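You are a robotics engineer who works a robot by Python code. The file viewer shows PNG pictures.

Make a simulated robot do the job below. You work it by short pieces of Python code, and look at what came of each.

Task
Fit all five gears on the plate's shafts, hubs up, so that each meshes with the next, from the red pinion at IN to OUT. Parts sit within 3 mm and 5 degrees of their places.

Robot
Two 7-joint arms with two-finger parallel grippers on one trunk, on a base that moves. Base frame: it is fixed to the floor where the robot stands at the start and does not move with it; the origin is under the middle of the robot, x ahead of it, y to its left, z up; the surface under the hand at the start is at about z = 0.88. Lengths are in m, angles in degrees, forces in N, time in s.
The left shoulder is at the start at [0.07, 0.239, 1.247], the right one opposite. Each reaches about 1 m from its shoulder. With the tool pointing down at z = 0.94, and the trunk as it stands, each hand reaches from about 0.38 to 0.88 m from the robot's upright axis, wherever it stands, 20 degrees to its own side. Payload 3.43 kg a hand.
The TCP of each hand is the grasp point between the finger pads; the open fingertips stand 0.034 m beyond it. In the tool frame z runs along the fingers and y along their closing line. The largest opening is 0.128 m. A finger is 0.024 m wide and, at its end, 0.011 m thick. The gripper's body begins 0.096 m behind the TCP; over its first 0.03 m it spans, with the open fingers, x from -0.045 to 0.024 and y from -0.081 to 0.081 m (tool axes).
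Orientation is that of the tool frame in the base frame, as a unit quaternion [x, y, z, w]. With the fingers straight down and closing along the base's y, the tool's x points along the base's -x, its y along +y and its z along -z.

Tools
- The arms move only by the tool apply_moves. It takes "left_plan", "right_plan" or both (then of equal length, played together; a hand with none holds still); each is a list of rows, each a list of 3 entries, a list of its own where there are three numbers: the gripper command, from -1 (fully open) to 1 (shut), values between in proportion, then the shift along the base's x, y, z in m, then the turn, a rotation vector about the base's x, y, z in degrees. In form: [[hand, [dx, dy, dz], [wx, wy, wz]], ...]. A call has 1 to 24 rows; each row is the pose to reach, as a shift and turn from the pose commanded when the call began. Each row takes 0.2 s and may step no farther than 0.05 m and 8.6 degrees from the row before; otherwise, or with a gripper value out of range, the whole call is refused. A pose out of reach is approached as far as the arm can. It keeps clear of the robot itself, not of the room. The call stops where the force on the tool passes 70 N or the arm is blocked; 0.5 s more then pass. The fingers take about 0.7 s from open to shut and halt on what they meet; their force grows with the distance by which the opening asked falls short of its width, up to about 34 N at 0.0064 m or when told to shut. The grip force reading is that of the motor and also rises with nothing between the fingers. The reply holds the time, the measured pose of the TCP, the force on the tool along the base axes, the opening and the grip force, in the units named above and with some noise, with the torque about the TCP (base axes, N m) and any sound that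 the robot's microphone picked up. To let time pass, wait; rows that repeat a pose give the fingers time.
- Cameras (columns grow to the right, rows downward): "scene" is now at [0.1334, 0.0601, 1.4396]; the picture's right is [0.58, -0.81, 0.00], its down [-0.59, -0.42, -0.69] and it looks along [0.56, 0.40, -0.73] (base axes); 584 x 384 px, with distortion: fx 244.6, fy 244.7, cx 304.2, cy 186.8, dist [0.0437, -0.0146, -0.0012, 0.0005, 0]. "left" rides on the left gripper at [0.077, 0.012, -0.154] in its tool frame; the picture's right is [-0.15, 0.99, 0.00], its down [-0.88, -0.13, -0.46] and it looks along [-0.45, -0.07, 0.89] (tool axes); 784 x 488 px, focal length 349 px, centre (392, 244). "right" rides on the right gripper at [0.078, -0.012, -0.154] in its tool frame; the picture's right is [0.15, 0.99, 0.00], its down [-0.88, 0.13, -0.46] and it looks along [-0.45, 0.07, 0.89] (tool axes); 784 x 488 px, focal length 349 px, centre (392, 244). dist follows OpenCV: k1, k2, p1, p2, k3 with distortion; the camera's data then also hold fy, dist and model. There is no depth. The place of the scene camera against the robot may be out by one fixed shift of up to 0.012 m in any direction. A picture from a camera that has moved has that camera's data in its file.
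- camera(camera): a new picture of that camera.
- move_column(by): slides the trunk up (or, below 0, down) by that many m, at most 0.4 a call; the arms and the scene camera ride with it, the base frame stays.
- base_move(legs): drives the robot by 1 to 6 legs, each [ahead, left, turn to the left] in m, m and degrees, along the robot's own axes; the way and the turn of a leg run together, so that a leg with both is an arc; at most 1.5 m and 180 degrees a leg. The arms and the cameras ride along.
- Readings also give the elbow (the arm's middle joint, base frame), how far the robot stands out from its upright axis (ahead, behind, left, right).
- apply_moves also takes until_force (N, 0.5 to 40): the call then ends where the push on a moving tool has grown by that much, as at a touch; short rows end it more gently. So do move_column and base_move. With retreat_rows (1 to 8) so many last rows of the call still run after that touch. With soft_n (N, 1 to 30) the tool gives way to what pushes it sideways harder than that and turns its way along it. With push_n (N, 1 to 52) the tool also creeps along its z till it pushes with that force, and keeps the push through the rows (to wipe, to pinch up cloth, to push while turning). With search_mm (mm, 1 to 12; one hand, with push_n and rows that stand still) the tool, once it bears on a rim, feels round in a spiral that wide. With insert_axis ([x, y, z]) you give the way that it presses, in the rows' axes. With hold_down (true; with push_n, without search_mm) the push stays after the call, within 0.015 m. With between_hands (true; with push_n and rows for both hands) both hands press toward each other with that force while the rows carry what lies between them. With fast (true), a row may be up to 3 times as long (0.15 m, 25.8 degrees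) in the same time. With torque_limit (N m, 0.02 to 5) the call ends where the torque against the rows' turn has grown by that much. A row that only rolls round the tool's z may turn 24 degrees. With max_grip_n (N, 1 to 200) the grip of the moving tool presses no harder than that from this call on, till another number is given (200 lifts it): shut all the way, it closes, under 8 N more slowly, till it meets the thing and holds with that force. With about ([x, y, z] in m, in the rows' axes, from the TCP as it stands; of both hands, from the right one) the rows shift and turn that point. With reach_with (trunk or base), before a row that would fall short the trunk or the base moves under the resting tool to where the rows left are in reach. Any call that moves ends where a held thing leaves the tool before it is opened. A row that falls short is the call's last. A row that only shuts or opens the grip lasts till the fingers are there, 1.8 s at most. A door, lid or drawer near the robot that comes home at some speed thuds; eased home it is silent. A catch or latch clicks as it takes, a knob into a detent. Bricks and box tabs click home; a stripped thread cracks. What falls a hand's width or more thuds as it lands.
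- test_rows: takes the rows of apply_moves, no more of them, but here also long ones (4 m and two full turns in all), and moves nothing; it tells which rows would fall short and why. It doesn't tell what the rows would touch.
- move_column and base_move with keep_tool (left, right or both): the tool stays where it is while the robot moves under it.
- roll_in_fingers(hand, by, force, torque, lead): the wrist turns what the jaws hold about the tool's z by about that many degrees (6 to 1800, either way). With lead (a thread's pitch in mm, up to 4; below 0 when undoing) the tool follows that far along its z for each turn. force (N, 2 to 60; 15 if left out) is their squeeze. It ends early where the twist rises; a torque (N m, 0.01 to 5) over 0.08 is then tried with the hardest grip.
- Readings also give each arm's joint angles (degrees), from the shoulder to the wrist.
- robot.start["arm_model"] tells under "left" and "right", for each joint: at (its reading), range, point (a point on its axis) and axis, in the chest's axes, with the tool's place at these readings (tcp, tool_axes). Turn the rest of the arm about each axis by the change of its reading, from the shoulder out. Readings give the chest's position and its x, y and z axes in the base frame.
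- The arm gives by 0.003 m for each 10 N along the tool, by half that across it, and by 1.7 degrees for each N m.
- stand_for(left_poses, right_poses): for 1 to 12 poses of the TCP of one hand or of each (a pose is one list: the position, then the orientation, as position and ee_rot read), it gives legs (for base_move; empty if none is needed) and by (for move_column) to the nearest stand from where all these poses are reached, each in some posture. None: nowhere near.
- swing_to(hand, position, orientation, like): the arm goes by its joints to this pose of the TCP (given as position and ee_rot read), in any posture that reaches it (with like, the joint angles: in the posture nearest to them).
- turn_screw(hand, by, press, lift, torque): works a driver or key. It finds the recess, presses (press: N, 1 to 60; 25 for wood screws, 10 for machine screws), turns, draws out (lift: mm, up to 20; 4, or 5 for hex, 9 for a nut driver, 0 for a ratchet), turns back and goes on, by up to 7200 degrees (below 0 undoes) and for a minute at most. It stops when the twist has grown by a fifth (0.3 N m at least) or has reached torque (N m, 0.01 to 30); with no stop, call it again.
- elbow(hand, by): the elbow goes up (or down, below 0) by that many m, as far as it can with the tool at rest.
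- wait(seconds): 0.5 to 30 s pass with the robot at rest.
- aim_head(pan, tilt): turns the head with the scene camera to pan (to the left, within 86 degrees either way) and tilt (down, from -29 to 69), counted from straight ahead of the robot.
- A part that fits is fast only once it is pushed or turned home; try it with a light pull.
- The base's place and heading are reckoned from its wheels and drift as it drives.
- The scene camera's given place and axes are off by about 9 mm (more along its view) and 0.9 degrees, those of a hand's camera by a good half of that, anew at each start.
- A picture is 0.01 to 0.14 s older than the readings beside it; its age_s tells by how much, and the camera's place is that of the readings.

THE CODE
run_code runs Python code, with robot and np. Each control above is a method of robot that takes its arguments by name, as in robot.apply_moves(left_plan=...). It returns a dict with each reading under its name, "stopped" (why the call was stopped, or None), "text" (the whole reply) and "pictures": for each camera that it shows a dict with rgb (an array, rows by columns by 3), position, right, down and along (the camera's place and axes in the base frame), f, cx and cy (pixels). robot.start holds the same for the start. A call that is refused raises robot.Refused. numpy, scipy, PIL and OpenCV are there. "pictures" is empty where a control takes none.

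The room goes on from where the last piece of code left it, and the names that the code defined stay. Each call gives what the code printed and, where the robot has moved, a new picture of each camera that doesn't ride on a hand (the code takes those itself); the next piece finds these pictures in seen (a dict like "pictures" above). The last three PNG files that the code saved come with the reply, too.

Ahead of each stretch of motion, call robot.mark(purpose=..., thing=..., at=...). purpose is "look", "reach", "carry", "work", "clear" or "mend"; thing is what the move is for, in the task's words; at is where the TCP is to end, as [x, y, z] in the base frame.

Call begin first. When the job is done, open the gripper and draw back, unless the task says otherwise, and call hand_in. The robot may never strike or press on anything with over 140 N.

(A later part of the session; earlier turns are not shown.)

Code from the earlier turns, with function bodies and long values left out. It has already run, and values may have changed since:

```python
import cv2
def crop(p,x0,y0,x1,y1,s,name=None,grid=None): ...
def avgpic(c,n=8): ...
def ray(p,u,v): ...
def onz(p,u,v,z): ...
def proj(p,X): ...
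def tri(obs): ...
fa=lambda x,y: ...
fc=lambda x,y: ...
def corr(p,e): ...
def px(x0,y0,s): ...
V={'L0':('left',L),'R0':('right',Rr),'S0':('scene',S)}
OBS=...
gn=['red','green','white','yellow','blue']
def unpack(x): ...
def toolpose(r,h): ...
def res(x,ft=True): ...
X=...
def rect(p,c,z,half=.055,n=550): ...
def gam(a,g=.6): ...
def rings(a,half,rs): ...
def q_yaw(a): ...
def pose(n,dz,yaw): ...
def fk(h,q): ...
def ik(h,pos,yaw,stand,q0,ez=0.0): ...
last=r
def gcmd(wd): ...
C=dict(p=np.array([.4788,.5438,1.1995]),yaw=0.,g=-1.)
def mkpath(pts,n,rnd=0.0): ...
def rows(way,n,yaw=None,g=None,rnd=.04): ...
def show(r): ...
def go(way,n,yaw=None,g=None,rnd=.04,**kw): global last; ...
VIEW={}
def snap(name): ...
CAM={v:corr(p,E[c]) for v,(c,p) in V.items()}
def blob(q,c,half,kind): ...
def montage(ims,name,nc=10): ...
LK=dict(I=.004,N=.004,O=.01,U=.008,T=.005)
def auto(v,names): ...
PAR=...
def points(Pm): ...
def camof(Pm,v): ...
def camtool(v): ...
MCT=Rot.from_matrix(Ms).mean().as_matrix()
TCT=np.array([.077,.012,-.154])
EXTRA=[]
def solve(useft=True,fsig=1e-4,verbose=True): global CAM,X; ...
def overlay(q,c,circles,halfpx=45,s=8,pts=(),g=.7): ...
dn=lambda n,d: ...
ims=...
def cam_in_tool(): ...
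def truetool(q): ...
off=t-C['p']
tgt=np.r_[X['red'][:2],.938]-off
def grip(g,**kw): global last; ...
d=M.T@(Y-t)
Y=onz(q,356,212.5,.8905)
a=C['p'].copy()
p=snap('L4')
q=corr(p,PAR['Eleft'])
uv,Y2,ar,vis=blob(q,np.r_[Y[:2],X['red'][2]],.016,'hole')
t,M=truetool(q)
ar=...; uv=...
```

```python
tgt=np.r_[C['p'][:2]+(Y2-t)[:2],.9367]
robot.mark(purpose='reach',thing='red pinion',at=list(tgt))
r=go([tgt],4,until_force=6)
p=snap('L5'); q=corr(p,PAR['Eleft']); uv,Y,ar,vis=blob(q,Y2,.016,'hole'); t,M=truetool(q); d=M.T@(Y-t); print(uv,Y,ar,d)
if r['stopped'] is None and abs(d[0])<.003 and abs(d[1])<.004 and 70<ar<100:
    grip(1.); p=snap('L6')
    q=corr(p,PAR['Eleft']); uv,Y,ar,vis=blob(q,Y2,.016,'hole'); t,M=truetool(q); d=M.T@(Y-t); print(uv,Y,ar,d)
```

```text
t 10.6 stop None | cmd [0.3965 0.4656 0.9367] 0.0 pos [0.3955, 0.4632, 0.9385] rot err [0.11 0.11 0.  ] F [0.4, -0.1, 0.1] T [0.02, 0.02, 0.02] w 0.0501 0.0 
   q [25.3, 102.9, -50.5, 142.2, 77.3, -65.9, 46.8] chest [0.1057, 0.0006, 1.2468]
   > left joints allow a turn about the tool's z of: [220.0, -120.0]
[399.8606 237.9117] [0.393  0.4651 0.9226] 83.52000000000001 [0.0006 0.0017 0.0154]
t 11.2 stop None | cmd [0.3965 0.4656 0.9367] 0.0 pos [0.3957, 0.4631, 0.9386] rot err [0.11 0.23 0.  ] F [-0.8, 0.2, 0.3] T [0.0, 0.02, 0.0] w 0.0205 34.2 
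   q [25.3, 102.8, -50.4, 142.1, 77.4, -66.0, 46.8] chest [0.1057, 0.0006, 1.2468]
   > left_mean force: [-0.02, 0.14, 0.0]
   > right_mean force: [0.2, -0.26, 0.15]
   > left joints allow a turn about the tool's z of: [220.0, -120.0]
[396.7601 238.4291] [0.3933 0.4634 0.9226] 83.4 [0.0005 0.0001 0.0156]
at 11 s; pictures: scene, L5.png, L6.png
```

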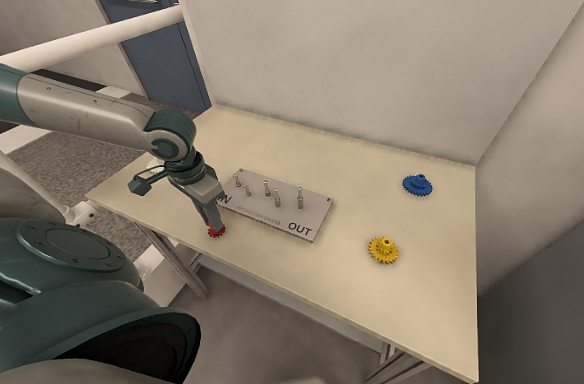

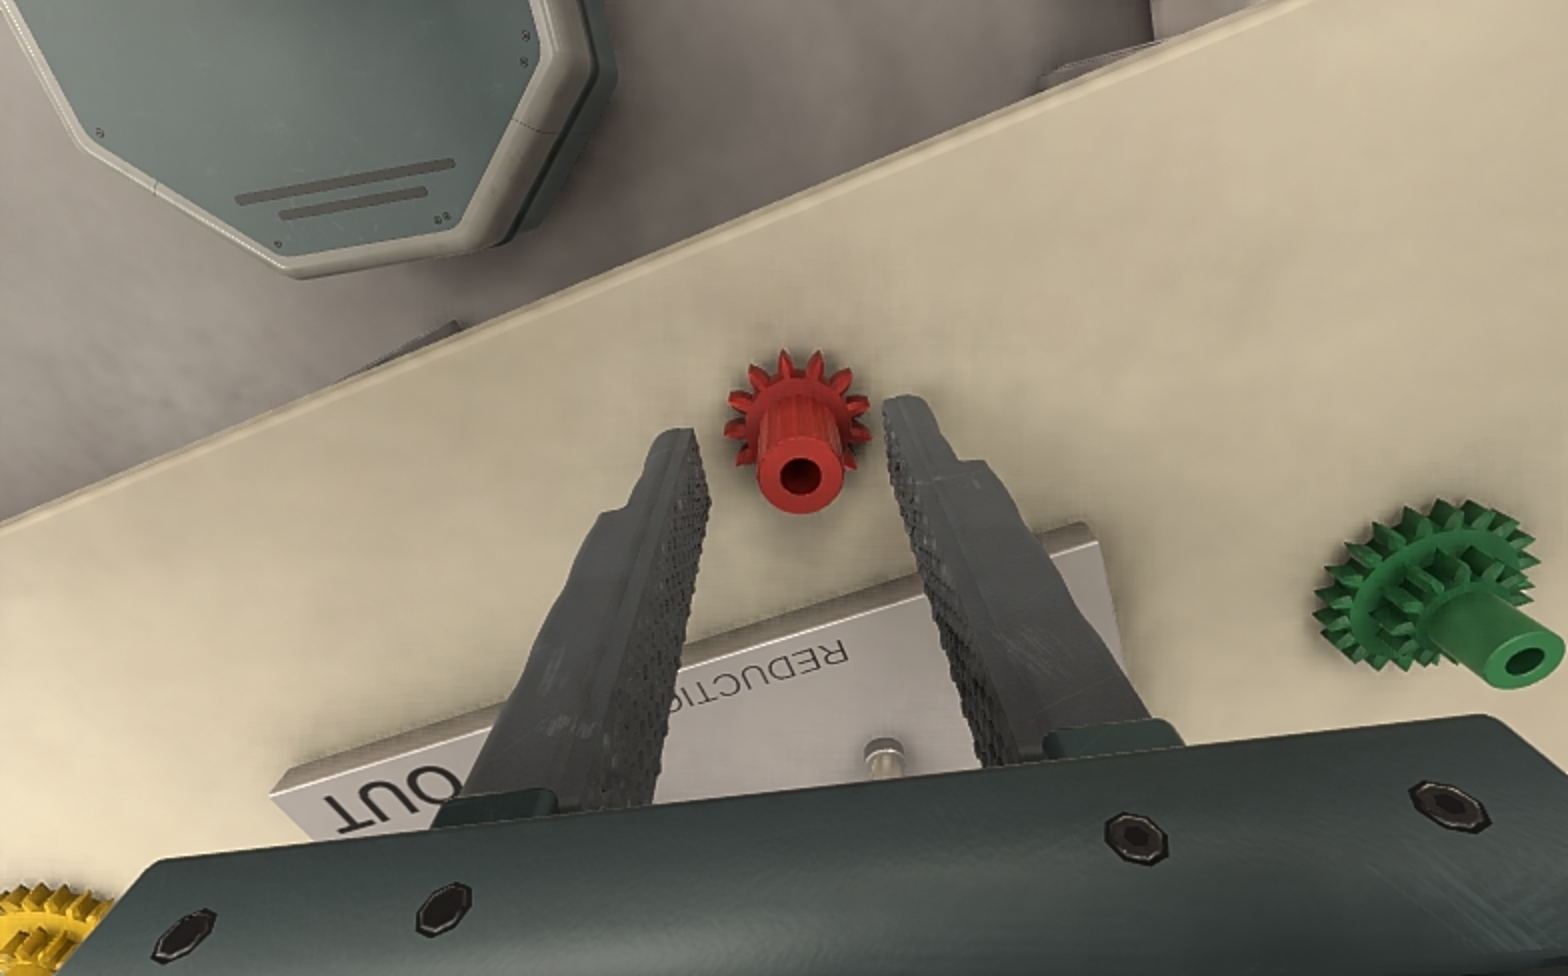

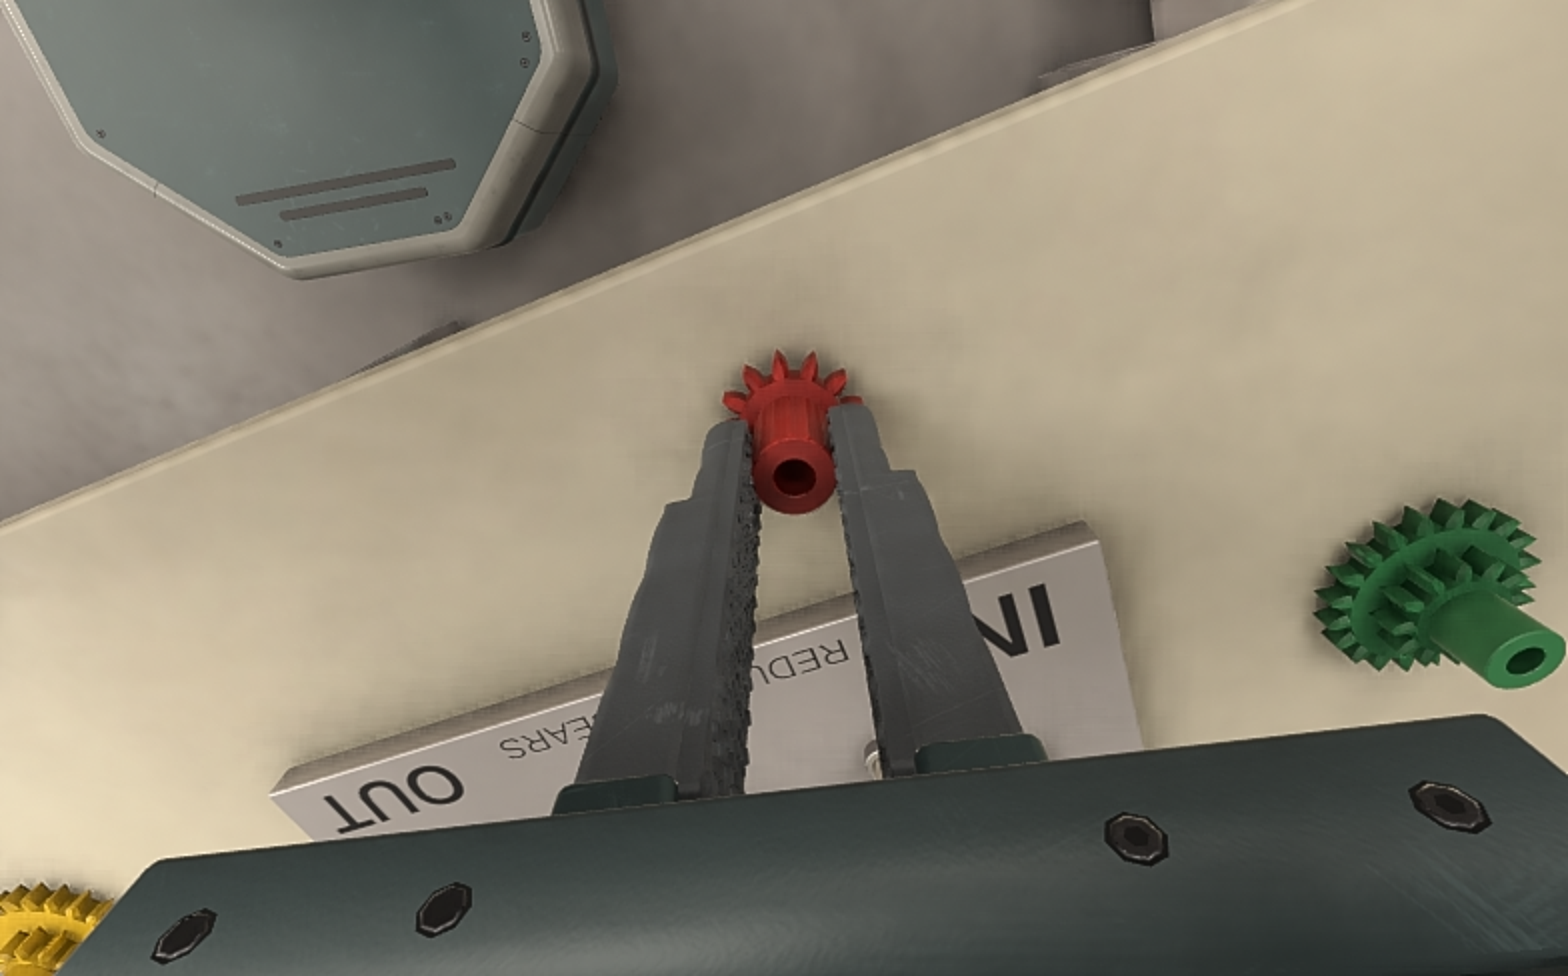

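```python
off=np.array([-.002,-.0015,.0015])
tgt=np.r_[X['tip1'][:2]-off[:2],1.003]
robot.mark(purpose='carry',thing='red pinion',at=[float(tgt[0]),float(tgt[1]),.956])
go([np.r_[C['p'][:2],1.012],np.r_[tgt[:2],1.02],tgt],10,rnd=.05)
p=snap('L7')
def addview(v):
    V[v]=('left',VIEW[v]['p']); PAR['v'+v]=np.zeros(6); CAM[v]=camof(PAR,v)
for v in ['L4','L6','L7']: addview(v)
ims=auto('L4',['green','U','T'])+auto('L6',['green']+list('IOUT'))
montage(ims,'a.png')
```

```text
t 13.6 stop None | cmd [0.5332 0.5313 1.003 ] 0.0 pos [0.5319, 0.5294, 1.0064] rot err [0.11 0.23 0.  ] F [-0.3, 0.0, -0.4] T [0.02, 0.0, 0.02] w 0.0205 34.4 
   q [31.0, 85.8, -28.5, 117.3, 88.0, -94.0, 29.3] chest [0.1059, -0.0002, 1.2459]
   > left joints allow a turn about the tool's z of: [200.0, -140.0]
L4 green [702.3 303.9] [-0.6 -0.8] 83
L4 U [209.6 370.6] [-0.4 -0.6] 153
L4 T [192.9 379.4] [-0.4 -0.6] 105
L6 green [762.4 330. ] [-0.1 -1.7] 80
L6 I [521.7 307.6] [ 0.  -0.9] 134
L6 O [217.3 392.2] [-0.5  0.6] 177
L6 U [191.9 398.9] [-0.5  0.7] 152
L6 T [173.3 408.4] [-0.4  0.8] 105
at 14 s; pictures: scene, L7.png, a.png
```

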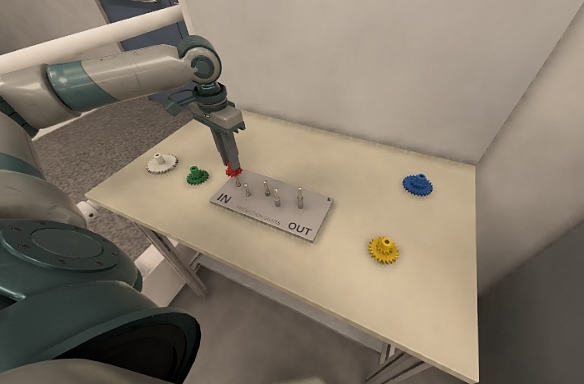

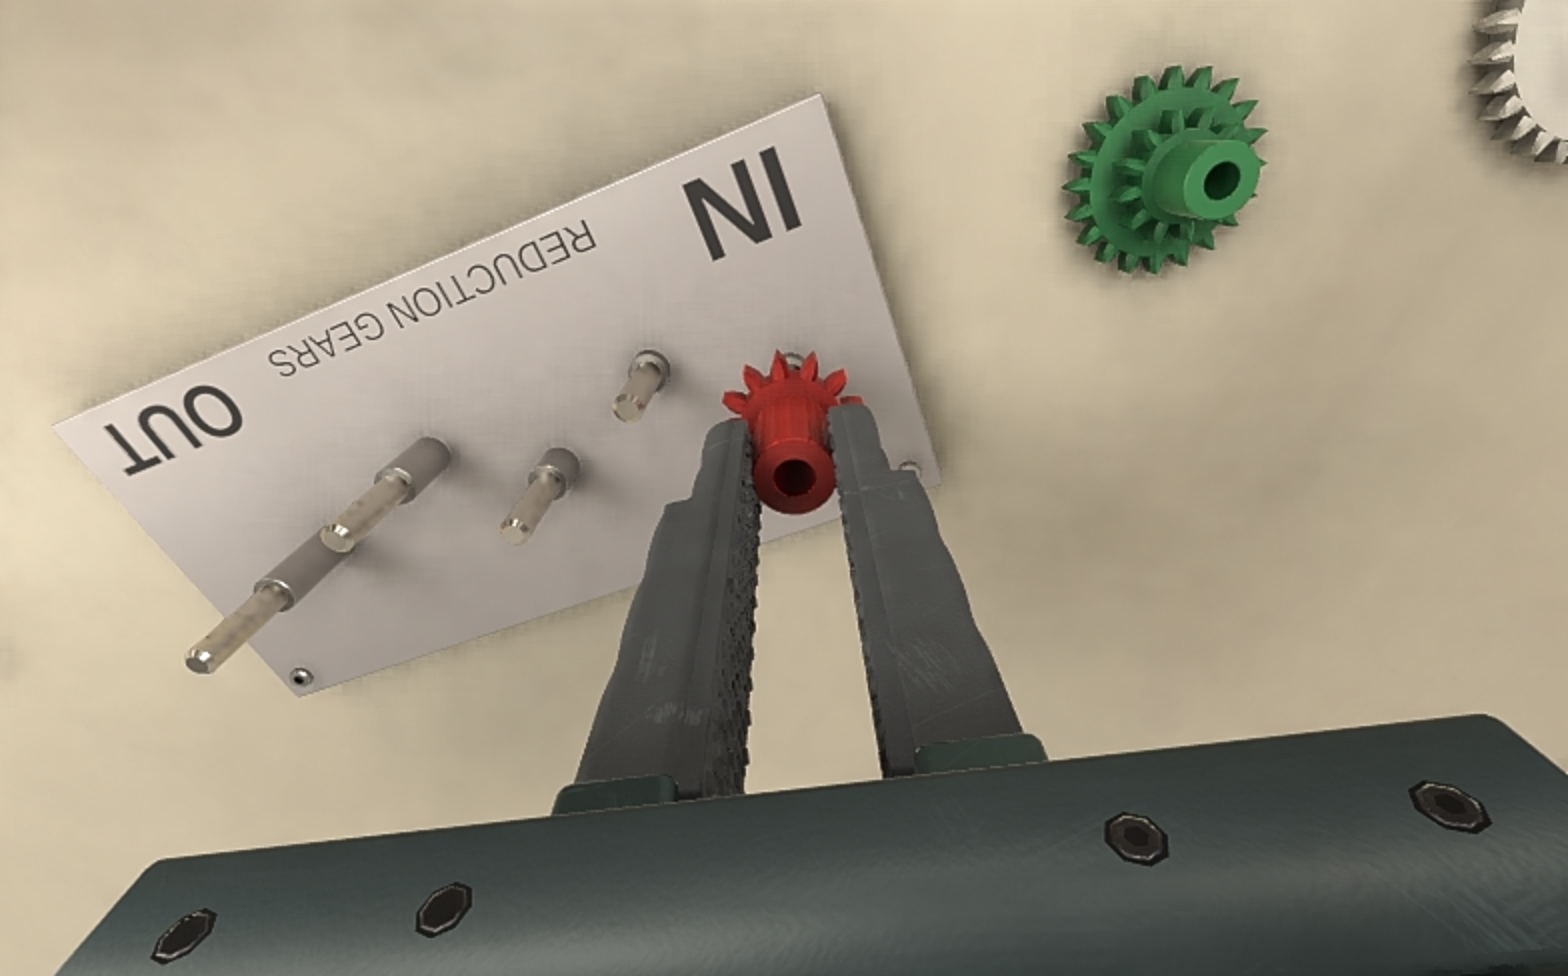

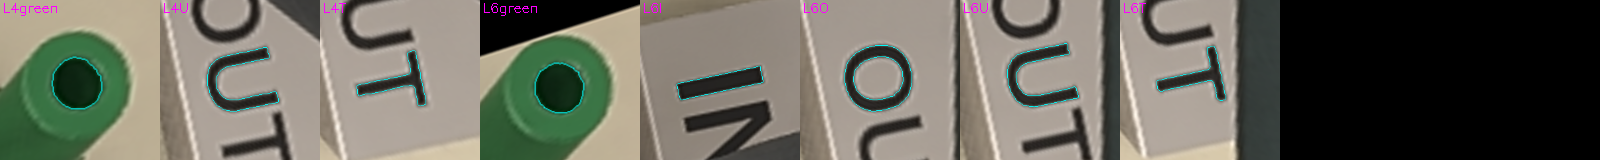

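```python
ims=auto('L7',['green']+list('INOUT'))
solve()
def rgrid(q,c,half=.012,rad=(),n=400,g=.8,label=''):
    a=gam(rect(q,c,c[2],half,n),g); k=n/2/half
    th=np.linspace(0,2*np.pi,37)
    for r in rad:
        for t_ in th: cv2.circle(a,(int(round((n-1)/2+k*r*np.cos(t_))),int(round((n-1)/2+k*r*np.sin(t_)))),1,(0,255,255),-1)
    cv2.circle(a,(n//2,n//2),2,(255,0,0),-1); cv2.putText(a,label,(2,14),0,.5,(255,0,255)); return a
ims=[rgrid(CAM['L7'],X['tip%d'%i],.01,[.0048],label='tip%d'%i) for i in range(2,6)]+[rgrid(CAM['L7'],X['col%d'%i],.01,[.0078],label='col%d'%i) for i in range(2,6)]+[rgrid(CAM['L7'],X['col1'],.01,[.0078],label='col1'),rgrid(CAM['L2'],X['col1'],.01,[.0078],label='L2col1'),rgrid(CAM['L2'],X['tip1'],.01,[.0048],label='L2tip1'),rgrid(CAM['L2'],X['tip2'],.01,[.0048],label='L2tip2')]
montage(ims,'a.png',4)
```

```text
L7 green [610.5  90. ] [ 1.3 -2. ] 84
L7 I [389.9  94.5] [ 1.2 -1.4] 136
L7 N [363.6 105.3] [ 1.1 -1.1] 346
L7 O [106.  205.4] [ 0.6 -0.3] 187
L7 U [ 82.3 214.1] [ 0.6 -0.2] 162
L7 T [ 65.9 226.6] [ 0.6 -0.2] 114
cost 38.8890108511581 200
Eleft [-0.0028 -0.0047  0.0106  0.0045 -0.0009  0.0103] +- [0.5 1.1 1.9 2.7 2.1 2.8]
odo [ 0.     -0.0001  0.    ] +- [1.1 1.  1.5]
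z [0.8938 0.8949 0.899  0.0113 0.036  0.9214] +- [2.4 2.5 2.4 0.2 0.3 2.4]
ft [0.0113 0.0322] +- [0.3 2. ]
fs [ 0. -0.  0.] +- [0.1 0.1 0.1]
s1 [0.532  0.5294] +- [1.  0.7]
s2 [0.5229 0.4776] +- [0.9 0.7]
s3 [0.5559 0.4327] +- [1.  0.8]
s4 [0.5436 0.3832] +- [1.  0.9]
s5 [0.5748 0.329 ] +- [1.2 1. ]
red [0.3864 0.4949] +- [0.7 0.6]
green [0.4862 0.6665] +- [1.  0.9]
white [0.4574 0.8122] +- [1.3 1.3]
yellow [0.5938 0.093 ] +- [1.6 1.8]
blue [0.8526 0.1028] +- [3.8 2.6]
vL0 [ 0.0002 -0.0002  0.0012 -0.0014  0.0007 -0.0004] +- [0.8 0.9 0.8 1.9 1.4 1.5]
vL1 [ 0.0004  0.0003 -0.0007 -0.0011 -0.0013  0.0012] +- [0.7 0.8 0.7 1.8 1.3 1.2]
vL2 [-0.0014  0.0001  0.0002  0.0024  0.0003  0.0011] +- [0.6 0.7 0.5 2.  1.3 1.1]
vL4 [0.0001 0.0003 0.0007 0.0001 0.0003 0.0006] +- [0.8 0.7 0.6 2.  1.8 1.2]
vL6 [-0.     -0.0004 -0.0007  0.0002 -0.0006 -0.0001] +- [0.6 0.7 0.6 2.  1.4 1.2]
vL7 [ 0.0006 -0.0003 -0.0009  0.0004  0.0008 -0.001 ] +- [0.6 0.7 0.6 2.  1.4 1.2]
dist [0.0525 0.0557 0.051  0.0625]
at 14 s; pictures: a.png
```

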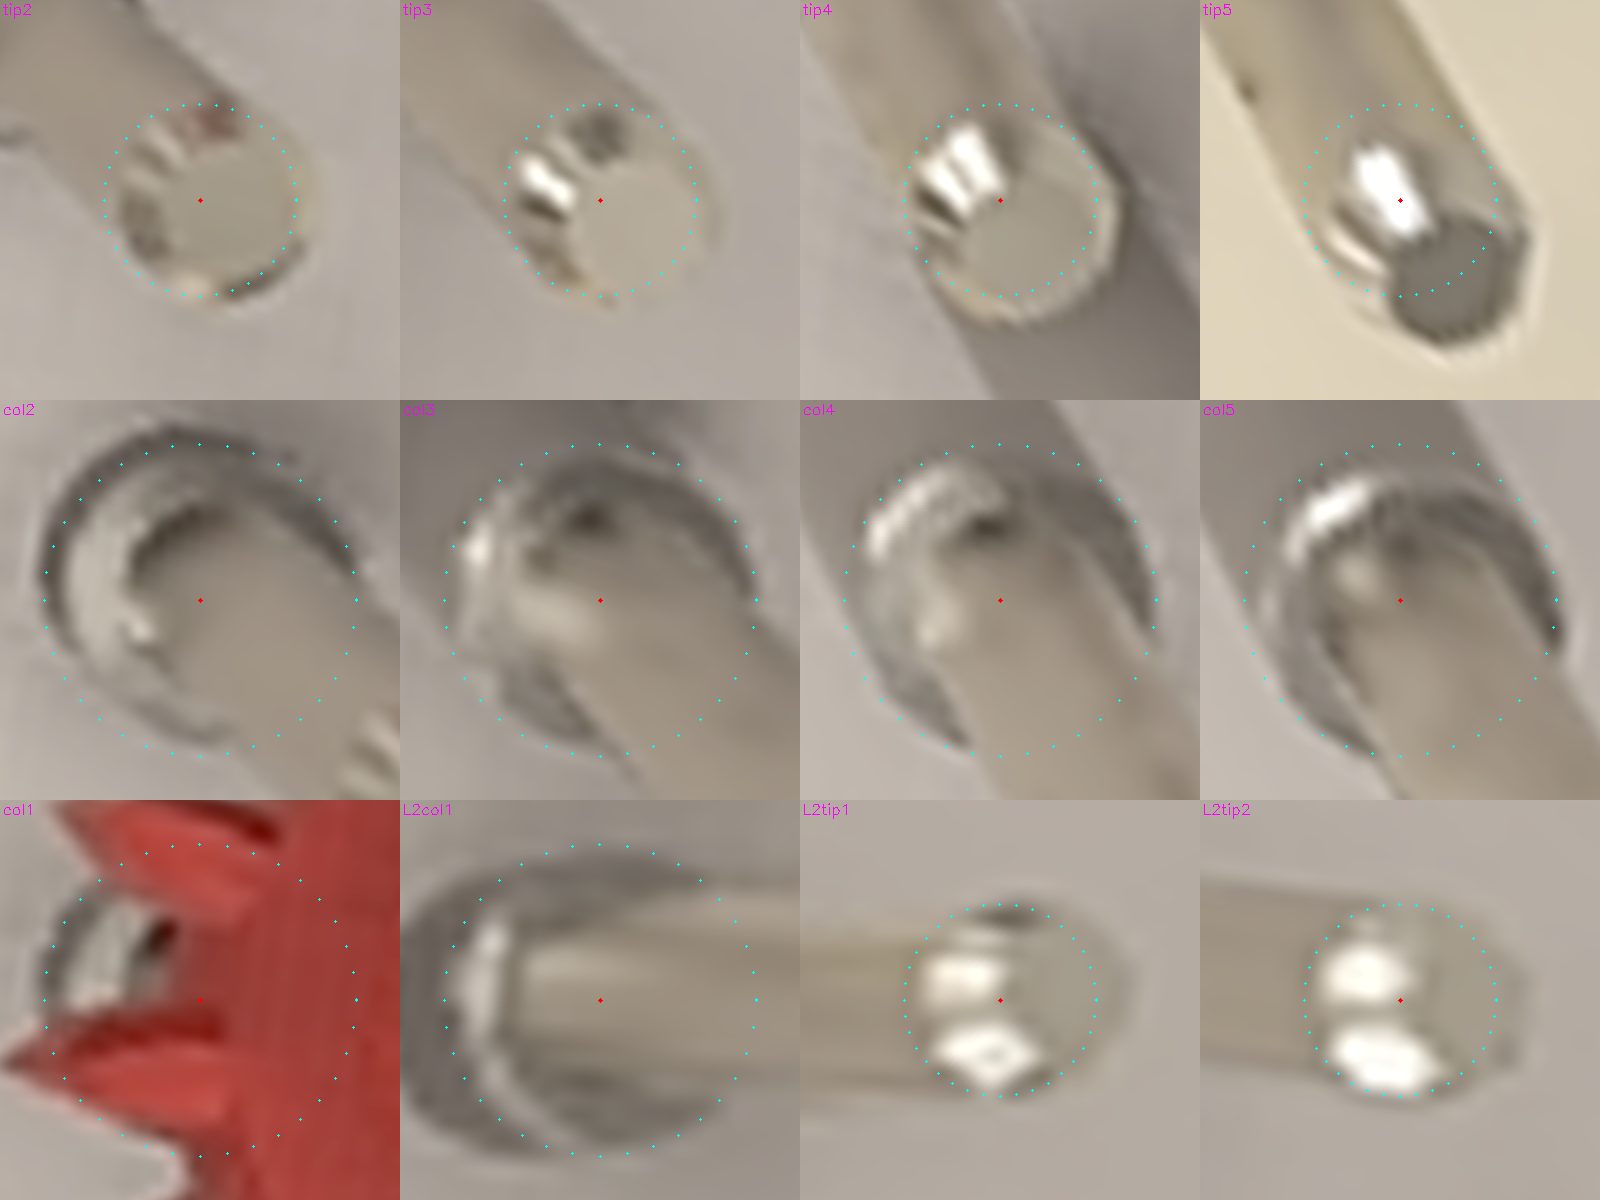

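```python
for n,d in dict(tip2=(.75,-.15),tip3=(.85,-.35),tip4=(.7,-.8),tip5=(1.15,-1.7),col2=(.3,-.1),col3=(.35,-.25),col4=(.25,-.25),col5=(.6,-1.)).items():
    OBS['L7'][n]=proj(CAM['L7'],X[n]+np.r_[d,0]/1000)[0]
EXTRA.append(lambda Pm,X:np.array([(X['red'][2]+Pm['ft'][1]-.955)/.001]))
EXTRA.append(lambda Pm,X:(np.array([np.linalg.norm(Pm['s%d'%i]-Pm['s%d'%(i+1)]) for i in range(1,5)])-[.0525,.0555,.051,.063])/.0004)
solve()
def incam(q,P_): return np.stack([q['right'],q['down'],q['along']])@(P_-q['position'])
def fromcam(q,c): return q['position']+np.stack([q['right'],q['down'],q['along']],1)@c
uv,Y,ar,vis=blob(CAM['L6'],np.r_[.3933,.4634,X['red'][2]],.016,'hole')
HOLD=dict(top=incam(CAM['L6'],Y),bot=incam(CAM['L6'],Y-[0,0,.041])); print(uv,Y,HOLD)
q=CAM['L7']; top=fromcam(q,HOLD['top']); bot=fromcam(q,HOLD['bot']); uv,Y,ar,vis=blob(q,top,.016,'hole')
print(top,bot,Y,uv,'to shaft',(X['tip1']-bot)*1000,'to seat',X['col1'][2]-bot[2])
for v in ['L2','L4','L6','L7']:
    t,M=truetool(CAM[v]); print(v,(t-VIEW[v]['C']['p'])*1000,(np.array(VIEW[v]['r']['left_position'])-VIEW[v]['C']['p'])*1000,np.degrees(M[:,2]))
```

```text
cost 44.859489638904606 221
Eleft [-0.0027 -0.0053  0.0106  0.0021 -0.0013  0.0106] +- [0.5 1.  1.9 2.4 2.  2.8]
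odo [-0.0001 -0.0001  0.0001] +- [1.1 1.  1.5]
z [0.8943 0.8955 0.8994 0.0116 0.0362 0.922 ] +- [2.1 2.2 2.1 0.1 0.2 2.1]
ft [0.0113 0.0325] +- [0.3 1.9]
fs [ 0. -0.  0.] +- [0.1 0.1 0.1]
s1 [0.5321 0.5292] +- [0.8 0.7]
s2 [0.5231 0.4775] +- [0.8 0.7]
s3 [0.556  0.4326] +- [0.8 0.7]
s4 [0.5436 0.383 ] +- [0.8 0.8]
s5 [0.5748 0.3286] +- [0.9 0.9]
red [0.3864 0.4948] +- [0.7 0.6]
green [0.4862 0.666 ] +- [0.9 0.8]
white [0.4574 0.8115] +- [1.2 1.1]
yellow [0.5939 0.0927] +- [1.5 1.4]
blue [0.853  0.1023] +- [3.5 2.2]
vL0 [ 0.0002 -0.0003  0.0012 -0.0013  0.0005 -0.0006] +- [0.8 0.9 0.8 1.9 1.4 1.5]
vL1 [ 0.0005  0.0001 -0.0009 -0.0008 -0.0015  0.0008] +- [0.7 0.8 0.7 1.7 1.3 1.2]
vL2 [-0.0014  0.0002  0.0002  0.0024  0.0003  0.0013] +- [0.6 0.7 0.5 1.9 1.3 1.1]
vL4 [ 0.0001  0.0004  0.0007 -0.0001  0.0004  0.001 ] +- [0.8 0.7 0.5 2.  1.8 1.2]
vL6 [-0.0001 -0.0002 -0.0007 -0.     -0.0004  0.0003] +- [0.6 0.6 0.5 2.  1.4 1.2]
vL7 [ 0.0005 -0.0004 -0.0011 -0.0001  0.0007 -0.0013] +- [0.6 0.6 0.5 1.9 1.3 1.2]
dist [0.0525 0.0557 0.051  0.0628]
[396.7592 238.4212] [0.3933 0.4633 0.922 ] {'top': array([ 0.0024, -0.0028,  0.1769]), 'bot': array([ 0.0023, -0.0213,  0.2135])}
[0.5309 0.5298 0.989 ] [0.5309 0.5297 0.948 ] [0.531  0.5297 0.989 ] [396.6409 238.653 ] to shaft [  1.1574  -0.5066 -12.308 ] to seat -0.04855240434334718
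L2 [-2.1745 -1.5977  0.887 ] [-1.1 -1.   1.7] [  0.1191  -0.1479 -57.2955]
L4 [-3.4659 -0.3278  1.5346] [-2.6106 -0.5794  1.8   ] [ -0.0128   0.0884 -57.2957]
L6 [-3.0839 -2.3661  2.132 ] [-0.8281 -2.5201  1.9   ] [ -0.2188   0.0835 -57.2953]
L7 [-2.1047 -1.6537  2.7579] [-1.2636 -1.9478  3.4   ] [ -0.1467  -0.005  -57.2956]
at 14 s; pictures: none, as the robot has not moved
```

```python
d=X['tip1']-bot; a=C['p']+[d[0],d[1],-.006]; zseat=C['p'][2]+X['col1'][2]-bot[2]
robot.mark(purpose='carry',thing='red pinion',at=[float(a[0]),float(a[1]),float(zseat)])
r=go([a,np.r_[a[:2],zseat-.004]],11,rnd=.002,until_force=8)
p=snap('L8'); addview('L8'); print(zseat)
```

```text
t 16.6 stop stopped in row 11 (left hand): the force on the tool changed by as much as was asked; the commanded pose now lies on the row's line, as far along as the tool got | cmd [0.5343 0.5308 0.9504] 0.0 pos [0.5345, 0.5294, 0.9589] rot err [0.11 0.23 0.  ] F [0.1, 0.4, 2.1] T [0.02, -0.03, -0.02] w 0.0205 33.8 
   q [26.9, 85.0, -31.3, 116.7, 84.1, -88.3, 29.2] chest [0.1061, -0.0002, 1.2458]
   > left joints allow a turn about the tool's z of: [200.0, -140.0]
   > stopped in row 11 (left hand): the force on the tool changed by as much as was asked; the commanded pose now lies on the row's line, as far along as the tool got
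0.9544475956566527
at 17 s; pictures: scene, L8.png
```

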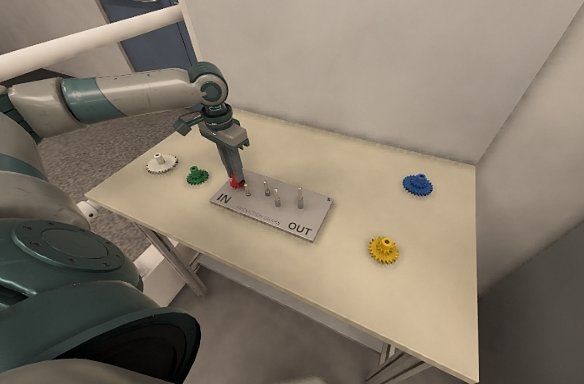

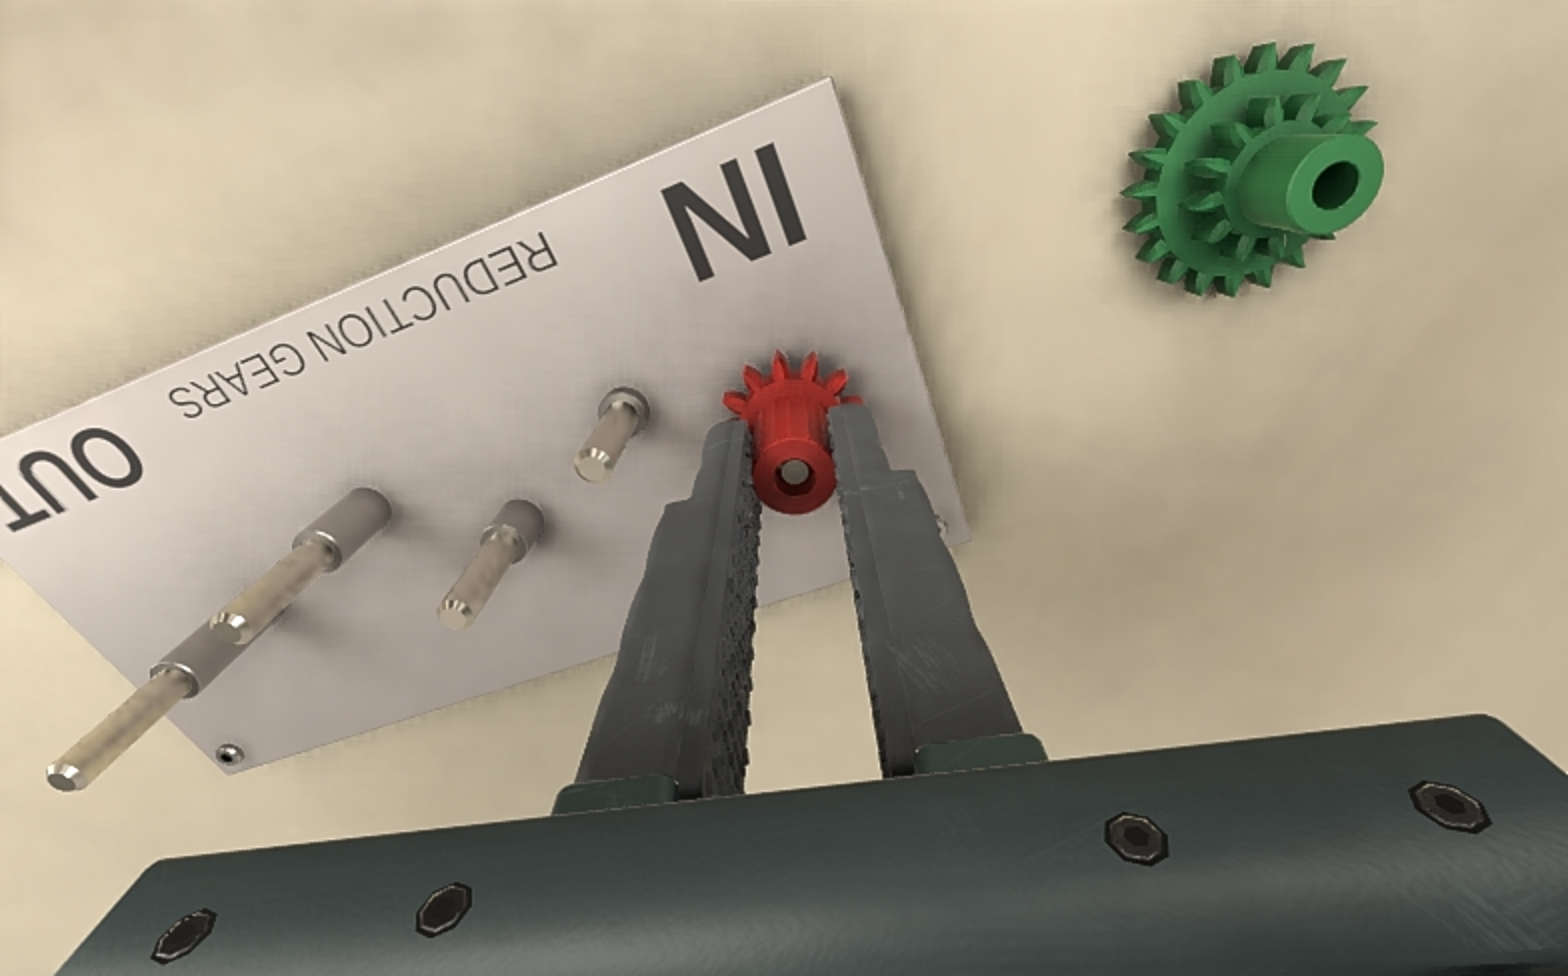

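```python
C['p'][2]=.9555
robot.mark(purpose='clear',thing='red pinion',at=[float(v) for v in C['p']])
grip(gcmd(.05)); p=snap('L9'); addview('L9')
tgt=np.r_[X['yellow'][:2]+[.001,.001],.974]
robot.mark(purpose='reach',thing='yellow gear',at=[float(tgt[0]),float(tgt[1]),.938])
r=go([np.r_[C['p'][:2],1.04],np.r_[tgt[:2],1.04],tgt],17,rnd=.045)
p=snap('L10'); addview('L10')
q=CAM['L10']; uv,Y2,ar,vis=blob(q,X['yellow'],.016,'hole'); t,M=truetool(q); print(uv,Y2,ar,t,M.T@(Y2-t))
```

```text
t 17.2 stop None | cmd [0.5343 0.5308 0.9555] 0.0 pos [0.5333, 0.5284, 0.9587] rot err [0.   0.34 0.  ] F [0.1, 0.8, -0.1] T [0.04, 0.01, -0.02] w 0.05 0.0 
   q [26.8, 85.0, -31.3, 116.8, 84.1, -88.2, 29.3] chest [0.106, -0.0003, 1.2459]
   > left_mean force: [0.19, -0.06, 0.61]
   > right_mean force: [-0.06, 0.01, -0.03]
   > left joints allow a turn about the tool's z of: [200.0, -140.0]
t 21.7 stop None | cmd [0.5949 0.0937 0.974 ] 0.0 pos [0.5941, 0.0922, 0.9768] rot err [0.11 0.23 0.  ] F [0.6, 0.7, 0.2] T [0.01, 0.02, -0.02] w 0.05 0.0 
   q [80.9, 30.3, -84.2, 120.4, 83.8, -95.0, 89.4] chest [0.107, -0.001, 1.247]
   > left joints allow a turn about the tool's z of: [260.0, -80.0]
[400.4708 214.0692] [0.5955 0.0945 0.922 ] 85.88000000000001 [0.5931 0.0919 0.9775] [-0.0027  0.0025  0.0554]
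at 22 s; pictures: scene, L9.png, L10.png
```

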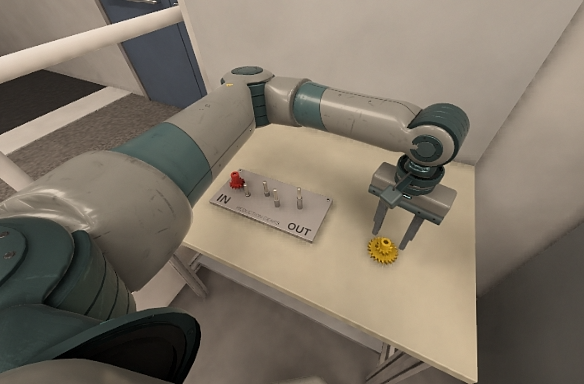

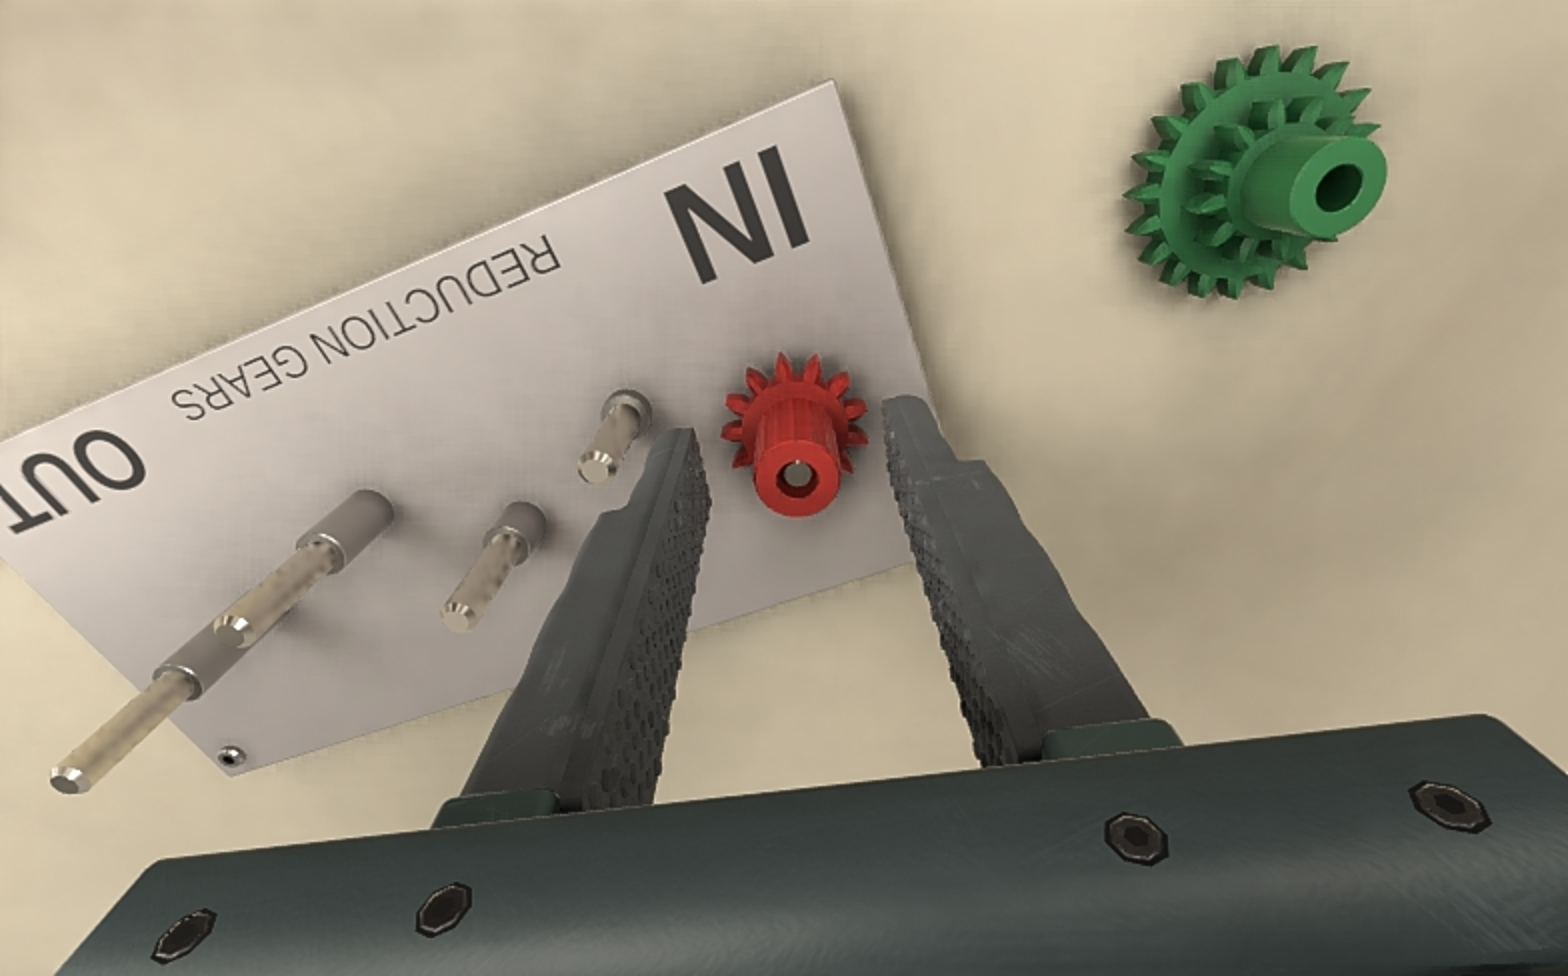

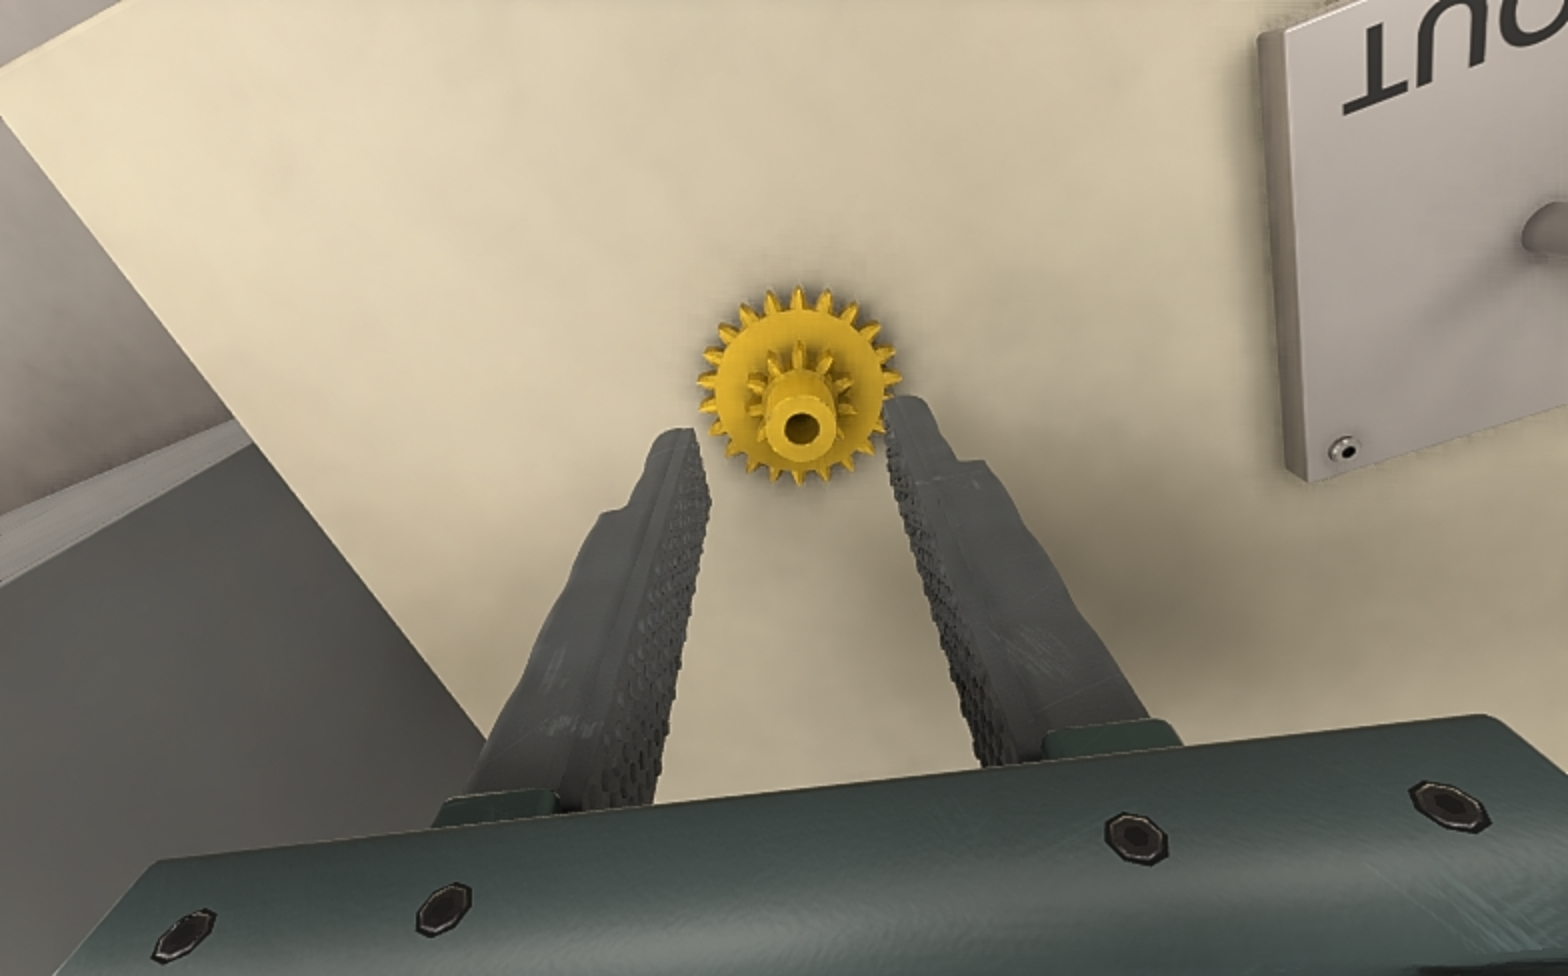

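```python
auto('L8',['green']+list('INO')); auto('L9',['green']+list('INO')); auto('L10',['yellow','T'])
OBS['L10'].update(cOUT=(641.8,14.),cC=(654.3,240.5))
solve(verbose=False)
GH=.042
def ring(q,c,r,n=1440):
    th=np.arange(n)*2*np.pi/n
    uv=proj(q,np.array(c)+r*np.stack([np.cos(th),np.sin(th),0*th],1)).astype(np.float32)
    return th,cv2.remap(q['rgb'].astype(np.float32),uv[None,:,0],uv[None,:,1],cv2.INTER_LINEAR)[0]
def phase(q,c,N,a0=0,a1=360,mode='sat',rs=(0,.0008,.0016)):
    z=0
    for dr in rs:
        th,col=ring(q,c,N*.0015+dr)
        s=(col.max(1)-col.min(1))/(col.max(1)+1) if mode=='sat' else col.mean(1)
        u=((np.degrees(th)-a0)%360)/(a1-a0); wt=np.where(u<=1,np.sin(np.pi*np.clip(u,0,1))**.5,0) if a1-a0<360 else np.ones_like(u)
        s=s-np.average(s,weights=wt); z+=np.sum(wt*s*np.exp(1j*N*th))/np.sqrt(np.sum(wt*s*s)*wt.sum())
    return np.degrees(np.angle(z))/N, abs(z)/len(rs)
def teethimg(q,c,N,ph,half=None,n=700,g=.7):
    half=half or N*.0015+.008; a=gam(rect(q,c,c[2],half,n),g); k=n/2/half; m=(n-1)/2
    for i in range(N):
        t_=np.radians(ph)+2*np.pi*i/N
        for r in np.arange(-.003,.0031,.001)+N*.0015: cv2.circle(a,(int(round(m+k*r*np.cos(t_))),int(round(m-k*r*np.sin(t_)))),1,(0,255,255) if a[n//2,n//2,0]<250 else (0,0,255),-1)
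    return a
def meshturn(i,Na,pa,Nb,pb):
    # turn (deg) that gear b on shaft i+1 needs to mesh with gear a on shaft i
    d=X['tip%d'%(i+1)]-X['tip%d'%i]; al=np.degrees(np.arctan2(d[1],d[0]))
    f=(pa-al)*Na/360+(pb-al-180)*Nb/360
    return ((.5-f+.5)%1-.5)*360/Nb
uv,Yr,ar,_=blob(CAM['L9'],X['col1']+[0,0,GH],.016,'hole'); print('red on shaft',(Yr-X['col1'])*1000,ar)
cr=X['col1']+[0,0,.006]; pr=phase(CAM['L9'],cr,13,70,280); cy=X['yellow']-[0,0,GH-.006]; py=phase(CAM['L10'],cy,22,90,400)
cys=X['yellow']-[0,0,.0215]; pys=phase(CAM['L10'],cys,11,70,280,'val',(-.002,-.001,0))
print(pr,py,pys,meshturn(1,13,pr[0],22,py[0]))
montage([teethimg(CAM['L9'],cr,13,pr[0],n=560),teethimg(CAM['L10'],cy,22,py[0],n=560),teethimg(CAM['L10'],cys,11,pys[0],n=560,g=1.2)],'a.png',3)
t,M=truetool(CAM['L10']); print(X['yellow'],t,C)
```

```text
L8 green [667.2  92.4] [0.9 0.7] 85
L8 I [390.2  97.6] [1.1 1.6] 137
L8 N [358.1 110.8] [1.  1.7] 351
L8 O [ 53.1 228.9] [0.8 3.3] 193
L9 green [668.9  93.6] [0.1 0.5] 85
L9 I [391.7  98.8] [0.2 0.4] 139
L9 N [359.6 112. ] [0.2 0.5] 355
L9 O [ 54.4 230. ] [0.2 0.4] 196
L10 yellow [400.5 214.1] [1.6 1.8] 86
L10 T [687.   37.8] [2.1 0.5] 120
red on shaft [ 0.621  -0.1599 42.    ] 90.80000000000001
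(np.float64(-11.138445172156668), np.float64(0.6553175883602161)) (np.float64(-7.732113481121127), np.float64(0.6731726247104546)) (np.float64(9.87046132075301), np.float64(0.5930362047803593)) -5.1645052048405535
[0.5953 0.0939 0.9218] [0.5924 0.0913 0.9784] {'p': array([0.5949, 0.0937, 0.974 ]), 'yaw': 0.0, 'g': 0.21875}
at 22 s; pictures: a.png
```

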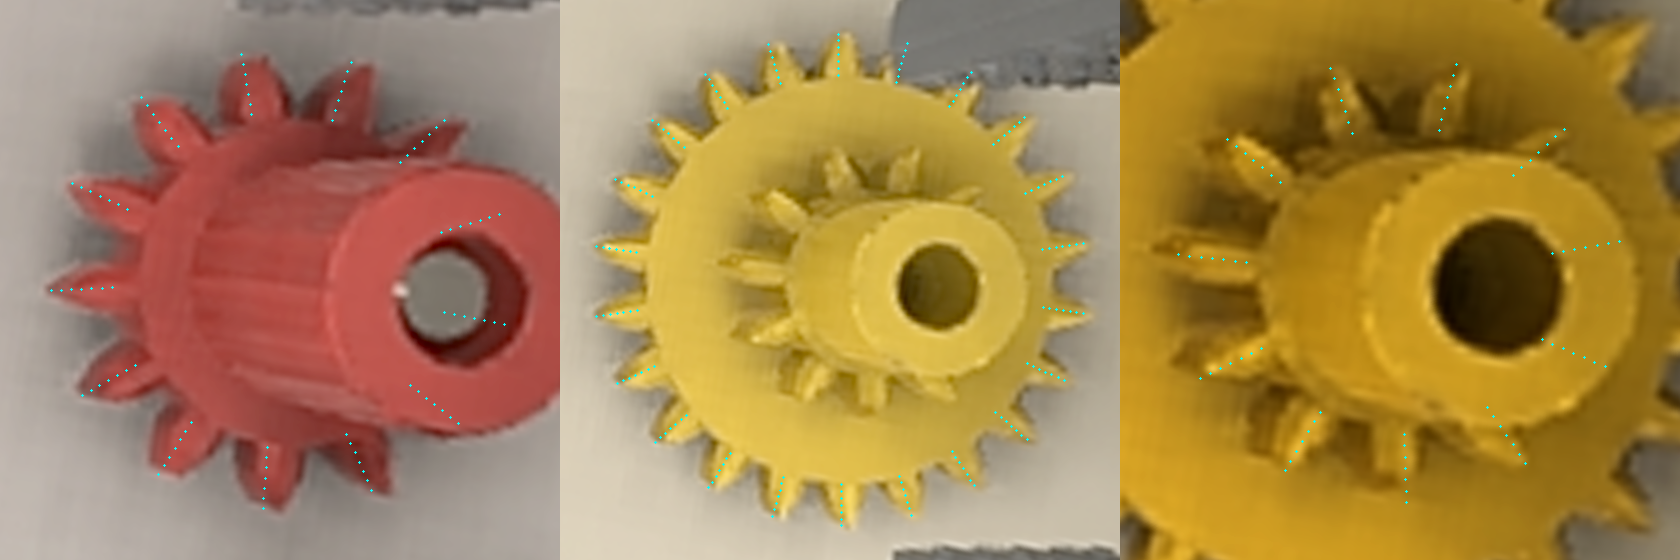

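```python
def pick(name,Yg,t,zc,v):
    tgt=np.r_[C['p'][:2]+(Yg-t)[:2]*.85,zc]
    robot.mark(purpose='reach',thing=name+' gear',at=[float(a) for a in tgt])
    r=go([tgt],4,until_force=6)
    p=snap(v+'a'); q=corr(p,PAR['Eleft']); uv,Y,ar,vis=blob(q,Yg,.016,'hole'); t,M=truetool(q); d=M.T@(Y-t); print(uv,Y,ar,d)
    if r['stopped'] is None and abs(d[0])<.003 and abs(d[1])<.004 and 70<ar<100:
        grip(1.); p=snap(v); addview(v)
        q=CAM[v]; uv,Y,ar,vis=blob(q,Yg,.016,'hole'); t,M=truetool(q); d=M.T@(Y-t); print(uv,Y,ar,d)
        return dict(top=incam(q,Y),bot=incam(q,Y-[0,0,GH]),Y=Y)
HOLD=pick('yellow',X['yellow'],t,.9355,'L11')
if HOLD:
    c=HOLD['Y']-[0,0,GH-.006]; py=phase(CAM['L11'],c,22,110,250); print(py,meshturn(1,13,pr[0],22,py[0]))
    montage([teethimg(CAM['L11'],c,22,py[0])],'a.png',1)
```

```text
t 23.8 stop None | cmd [0.5973 0.0958 0.9355] 0.0 pos [0.5961, 0.0939, 0.9387] rot err [0.11 0.34 0.  ] F [0.1, 0.4, 0.0] T [0.02, -0.03, 0.0] w 0.05 0.0 
   q [77.3, 30.8, -86.2, 119.3, 79.2, -92.9, 87.8] chest [0.1071, -0.0009, 1.247]
   > left joints allow a turn about the tool's z of: [260.0, -90.0]
[394.7051 238.8371] [0.5964 0.0946 0.9218] 87.2 [-0.0001 -0.0011  0.0171]
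t 24.5 stop None | cmd [0.5973 0.0958 0.9355] 0.0 pos [0.5959, 0.0938, 0.9389] rot err [-0.23  0.23  0.  ] F [-0.8, -0.3, 0.9] T [0.0, -0.01, 0.03] w 0.0208 33.8 
   q [77.3, 31.0, -86.2, 119.5, 79.0, -92.7, 87.9] chest [0.107, -0.0009, 1.247]
   > left_mean force: [-0.05, -0.25, -0.11]
   > right_mean force: [0.02, 0.13, -0.22]
   > left joints allow a turn about the tool's z of: [260.0, -90.0]
[396.6252 238.3725] [0.595  0.0955 0.9218] 81.28 [ 0.0004 -0.      0.0163]
(np.float64(-7.612632176946438), np.float64(0.6712948080449418)) -5.283986509015254
at 24 s; pictures: scene, L11a.png, L11.png, a.png
```

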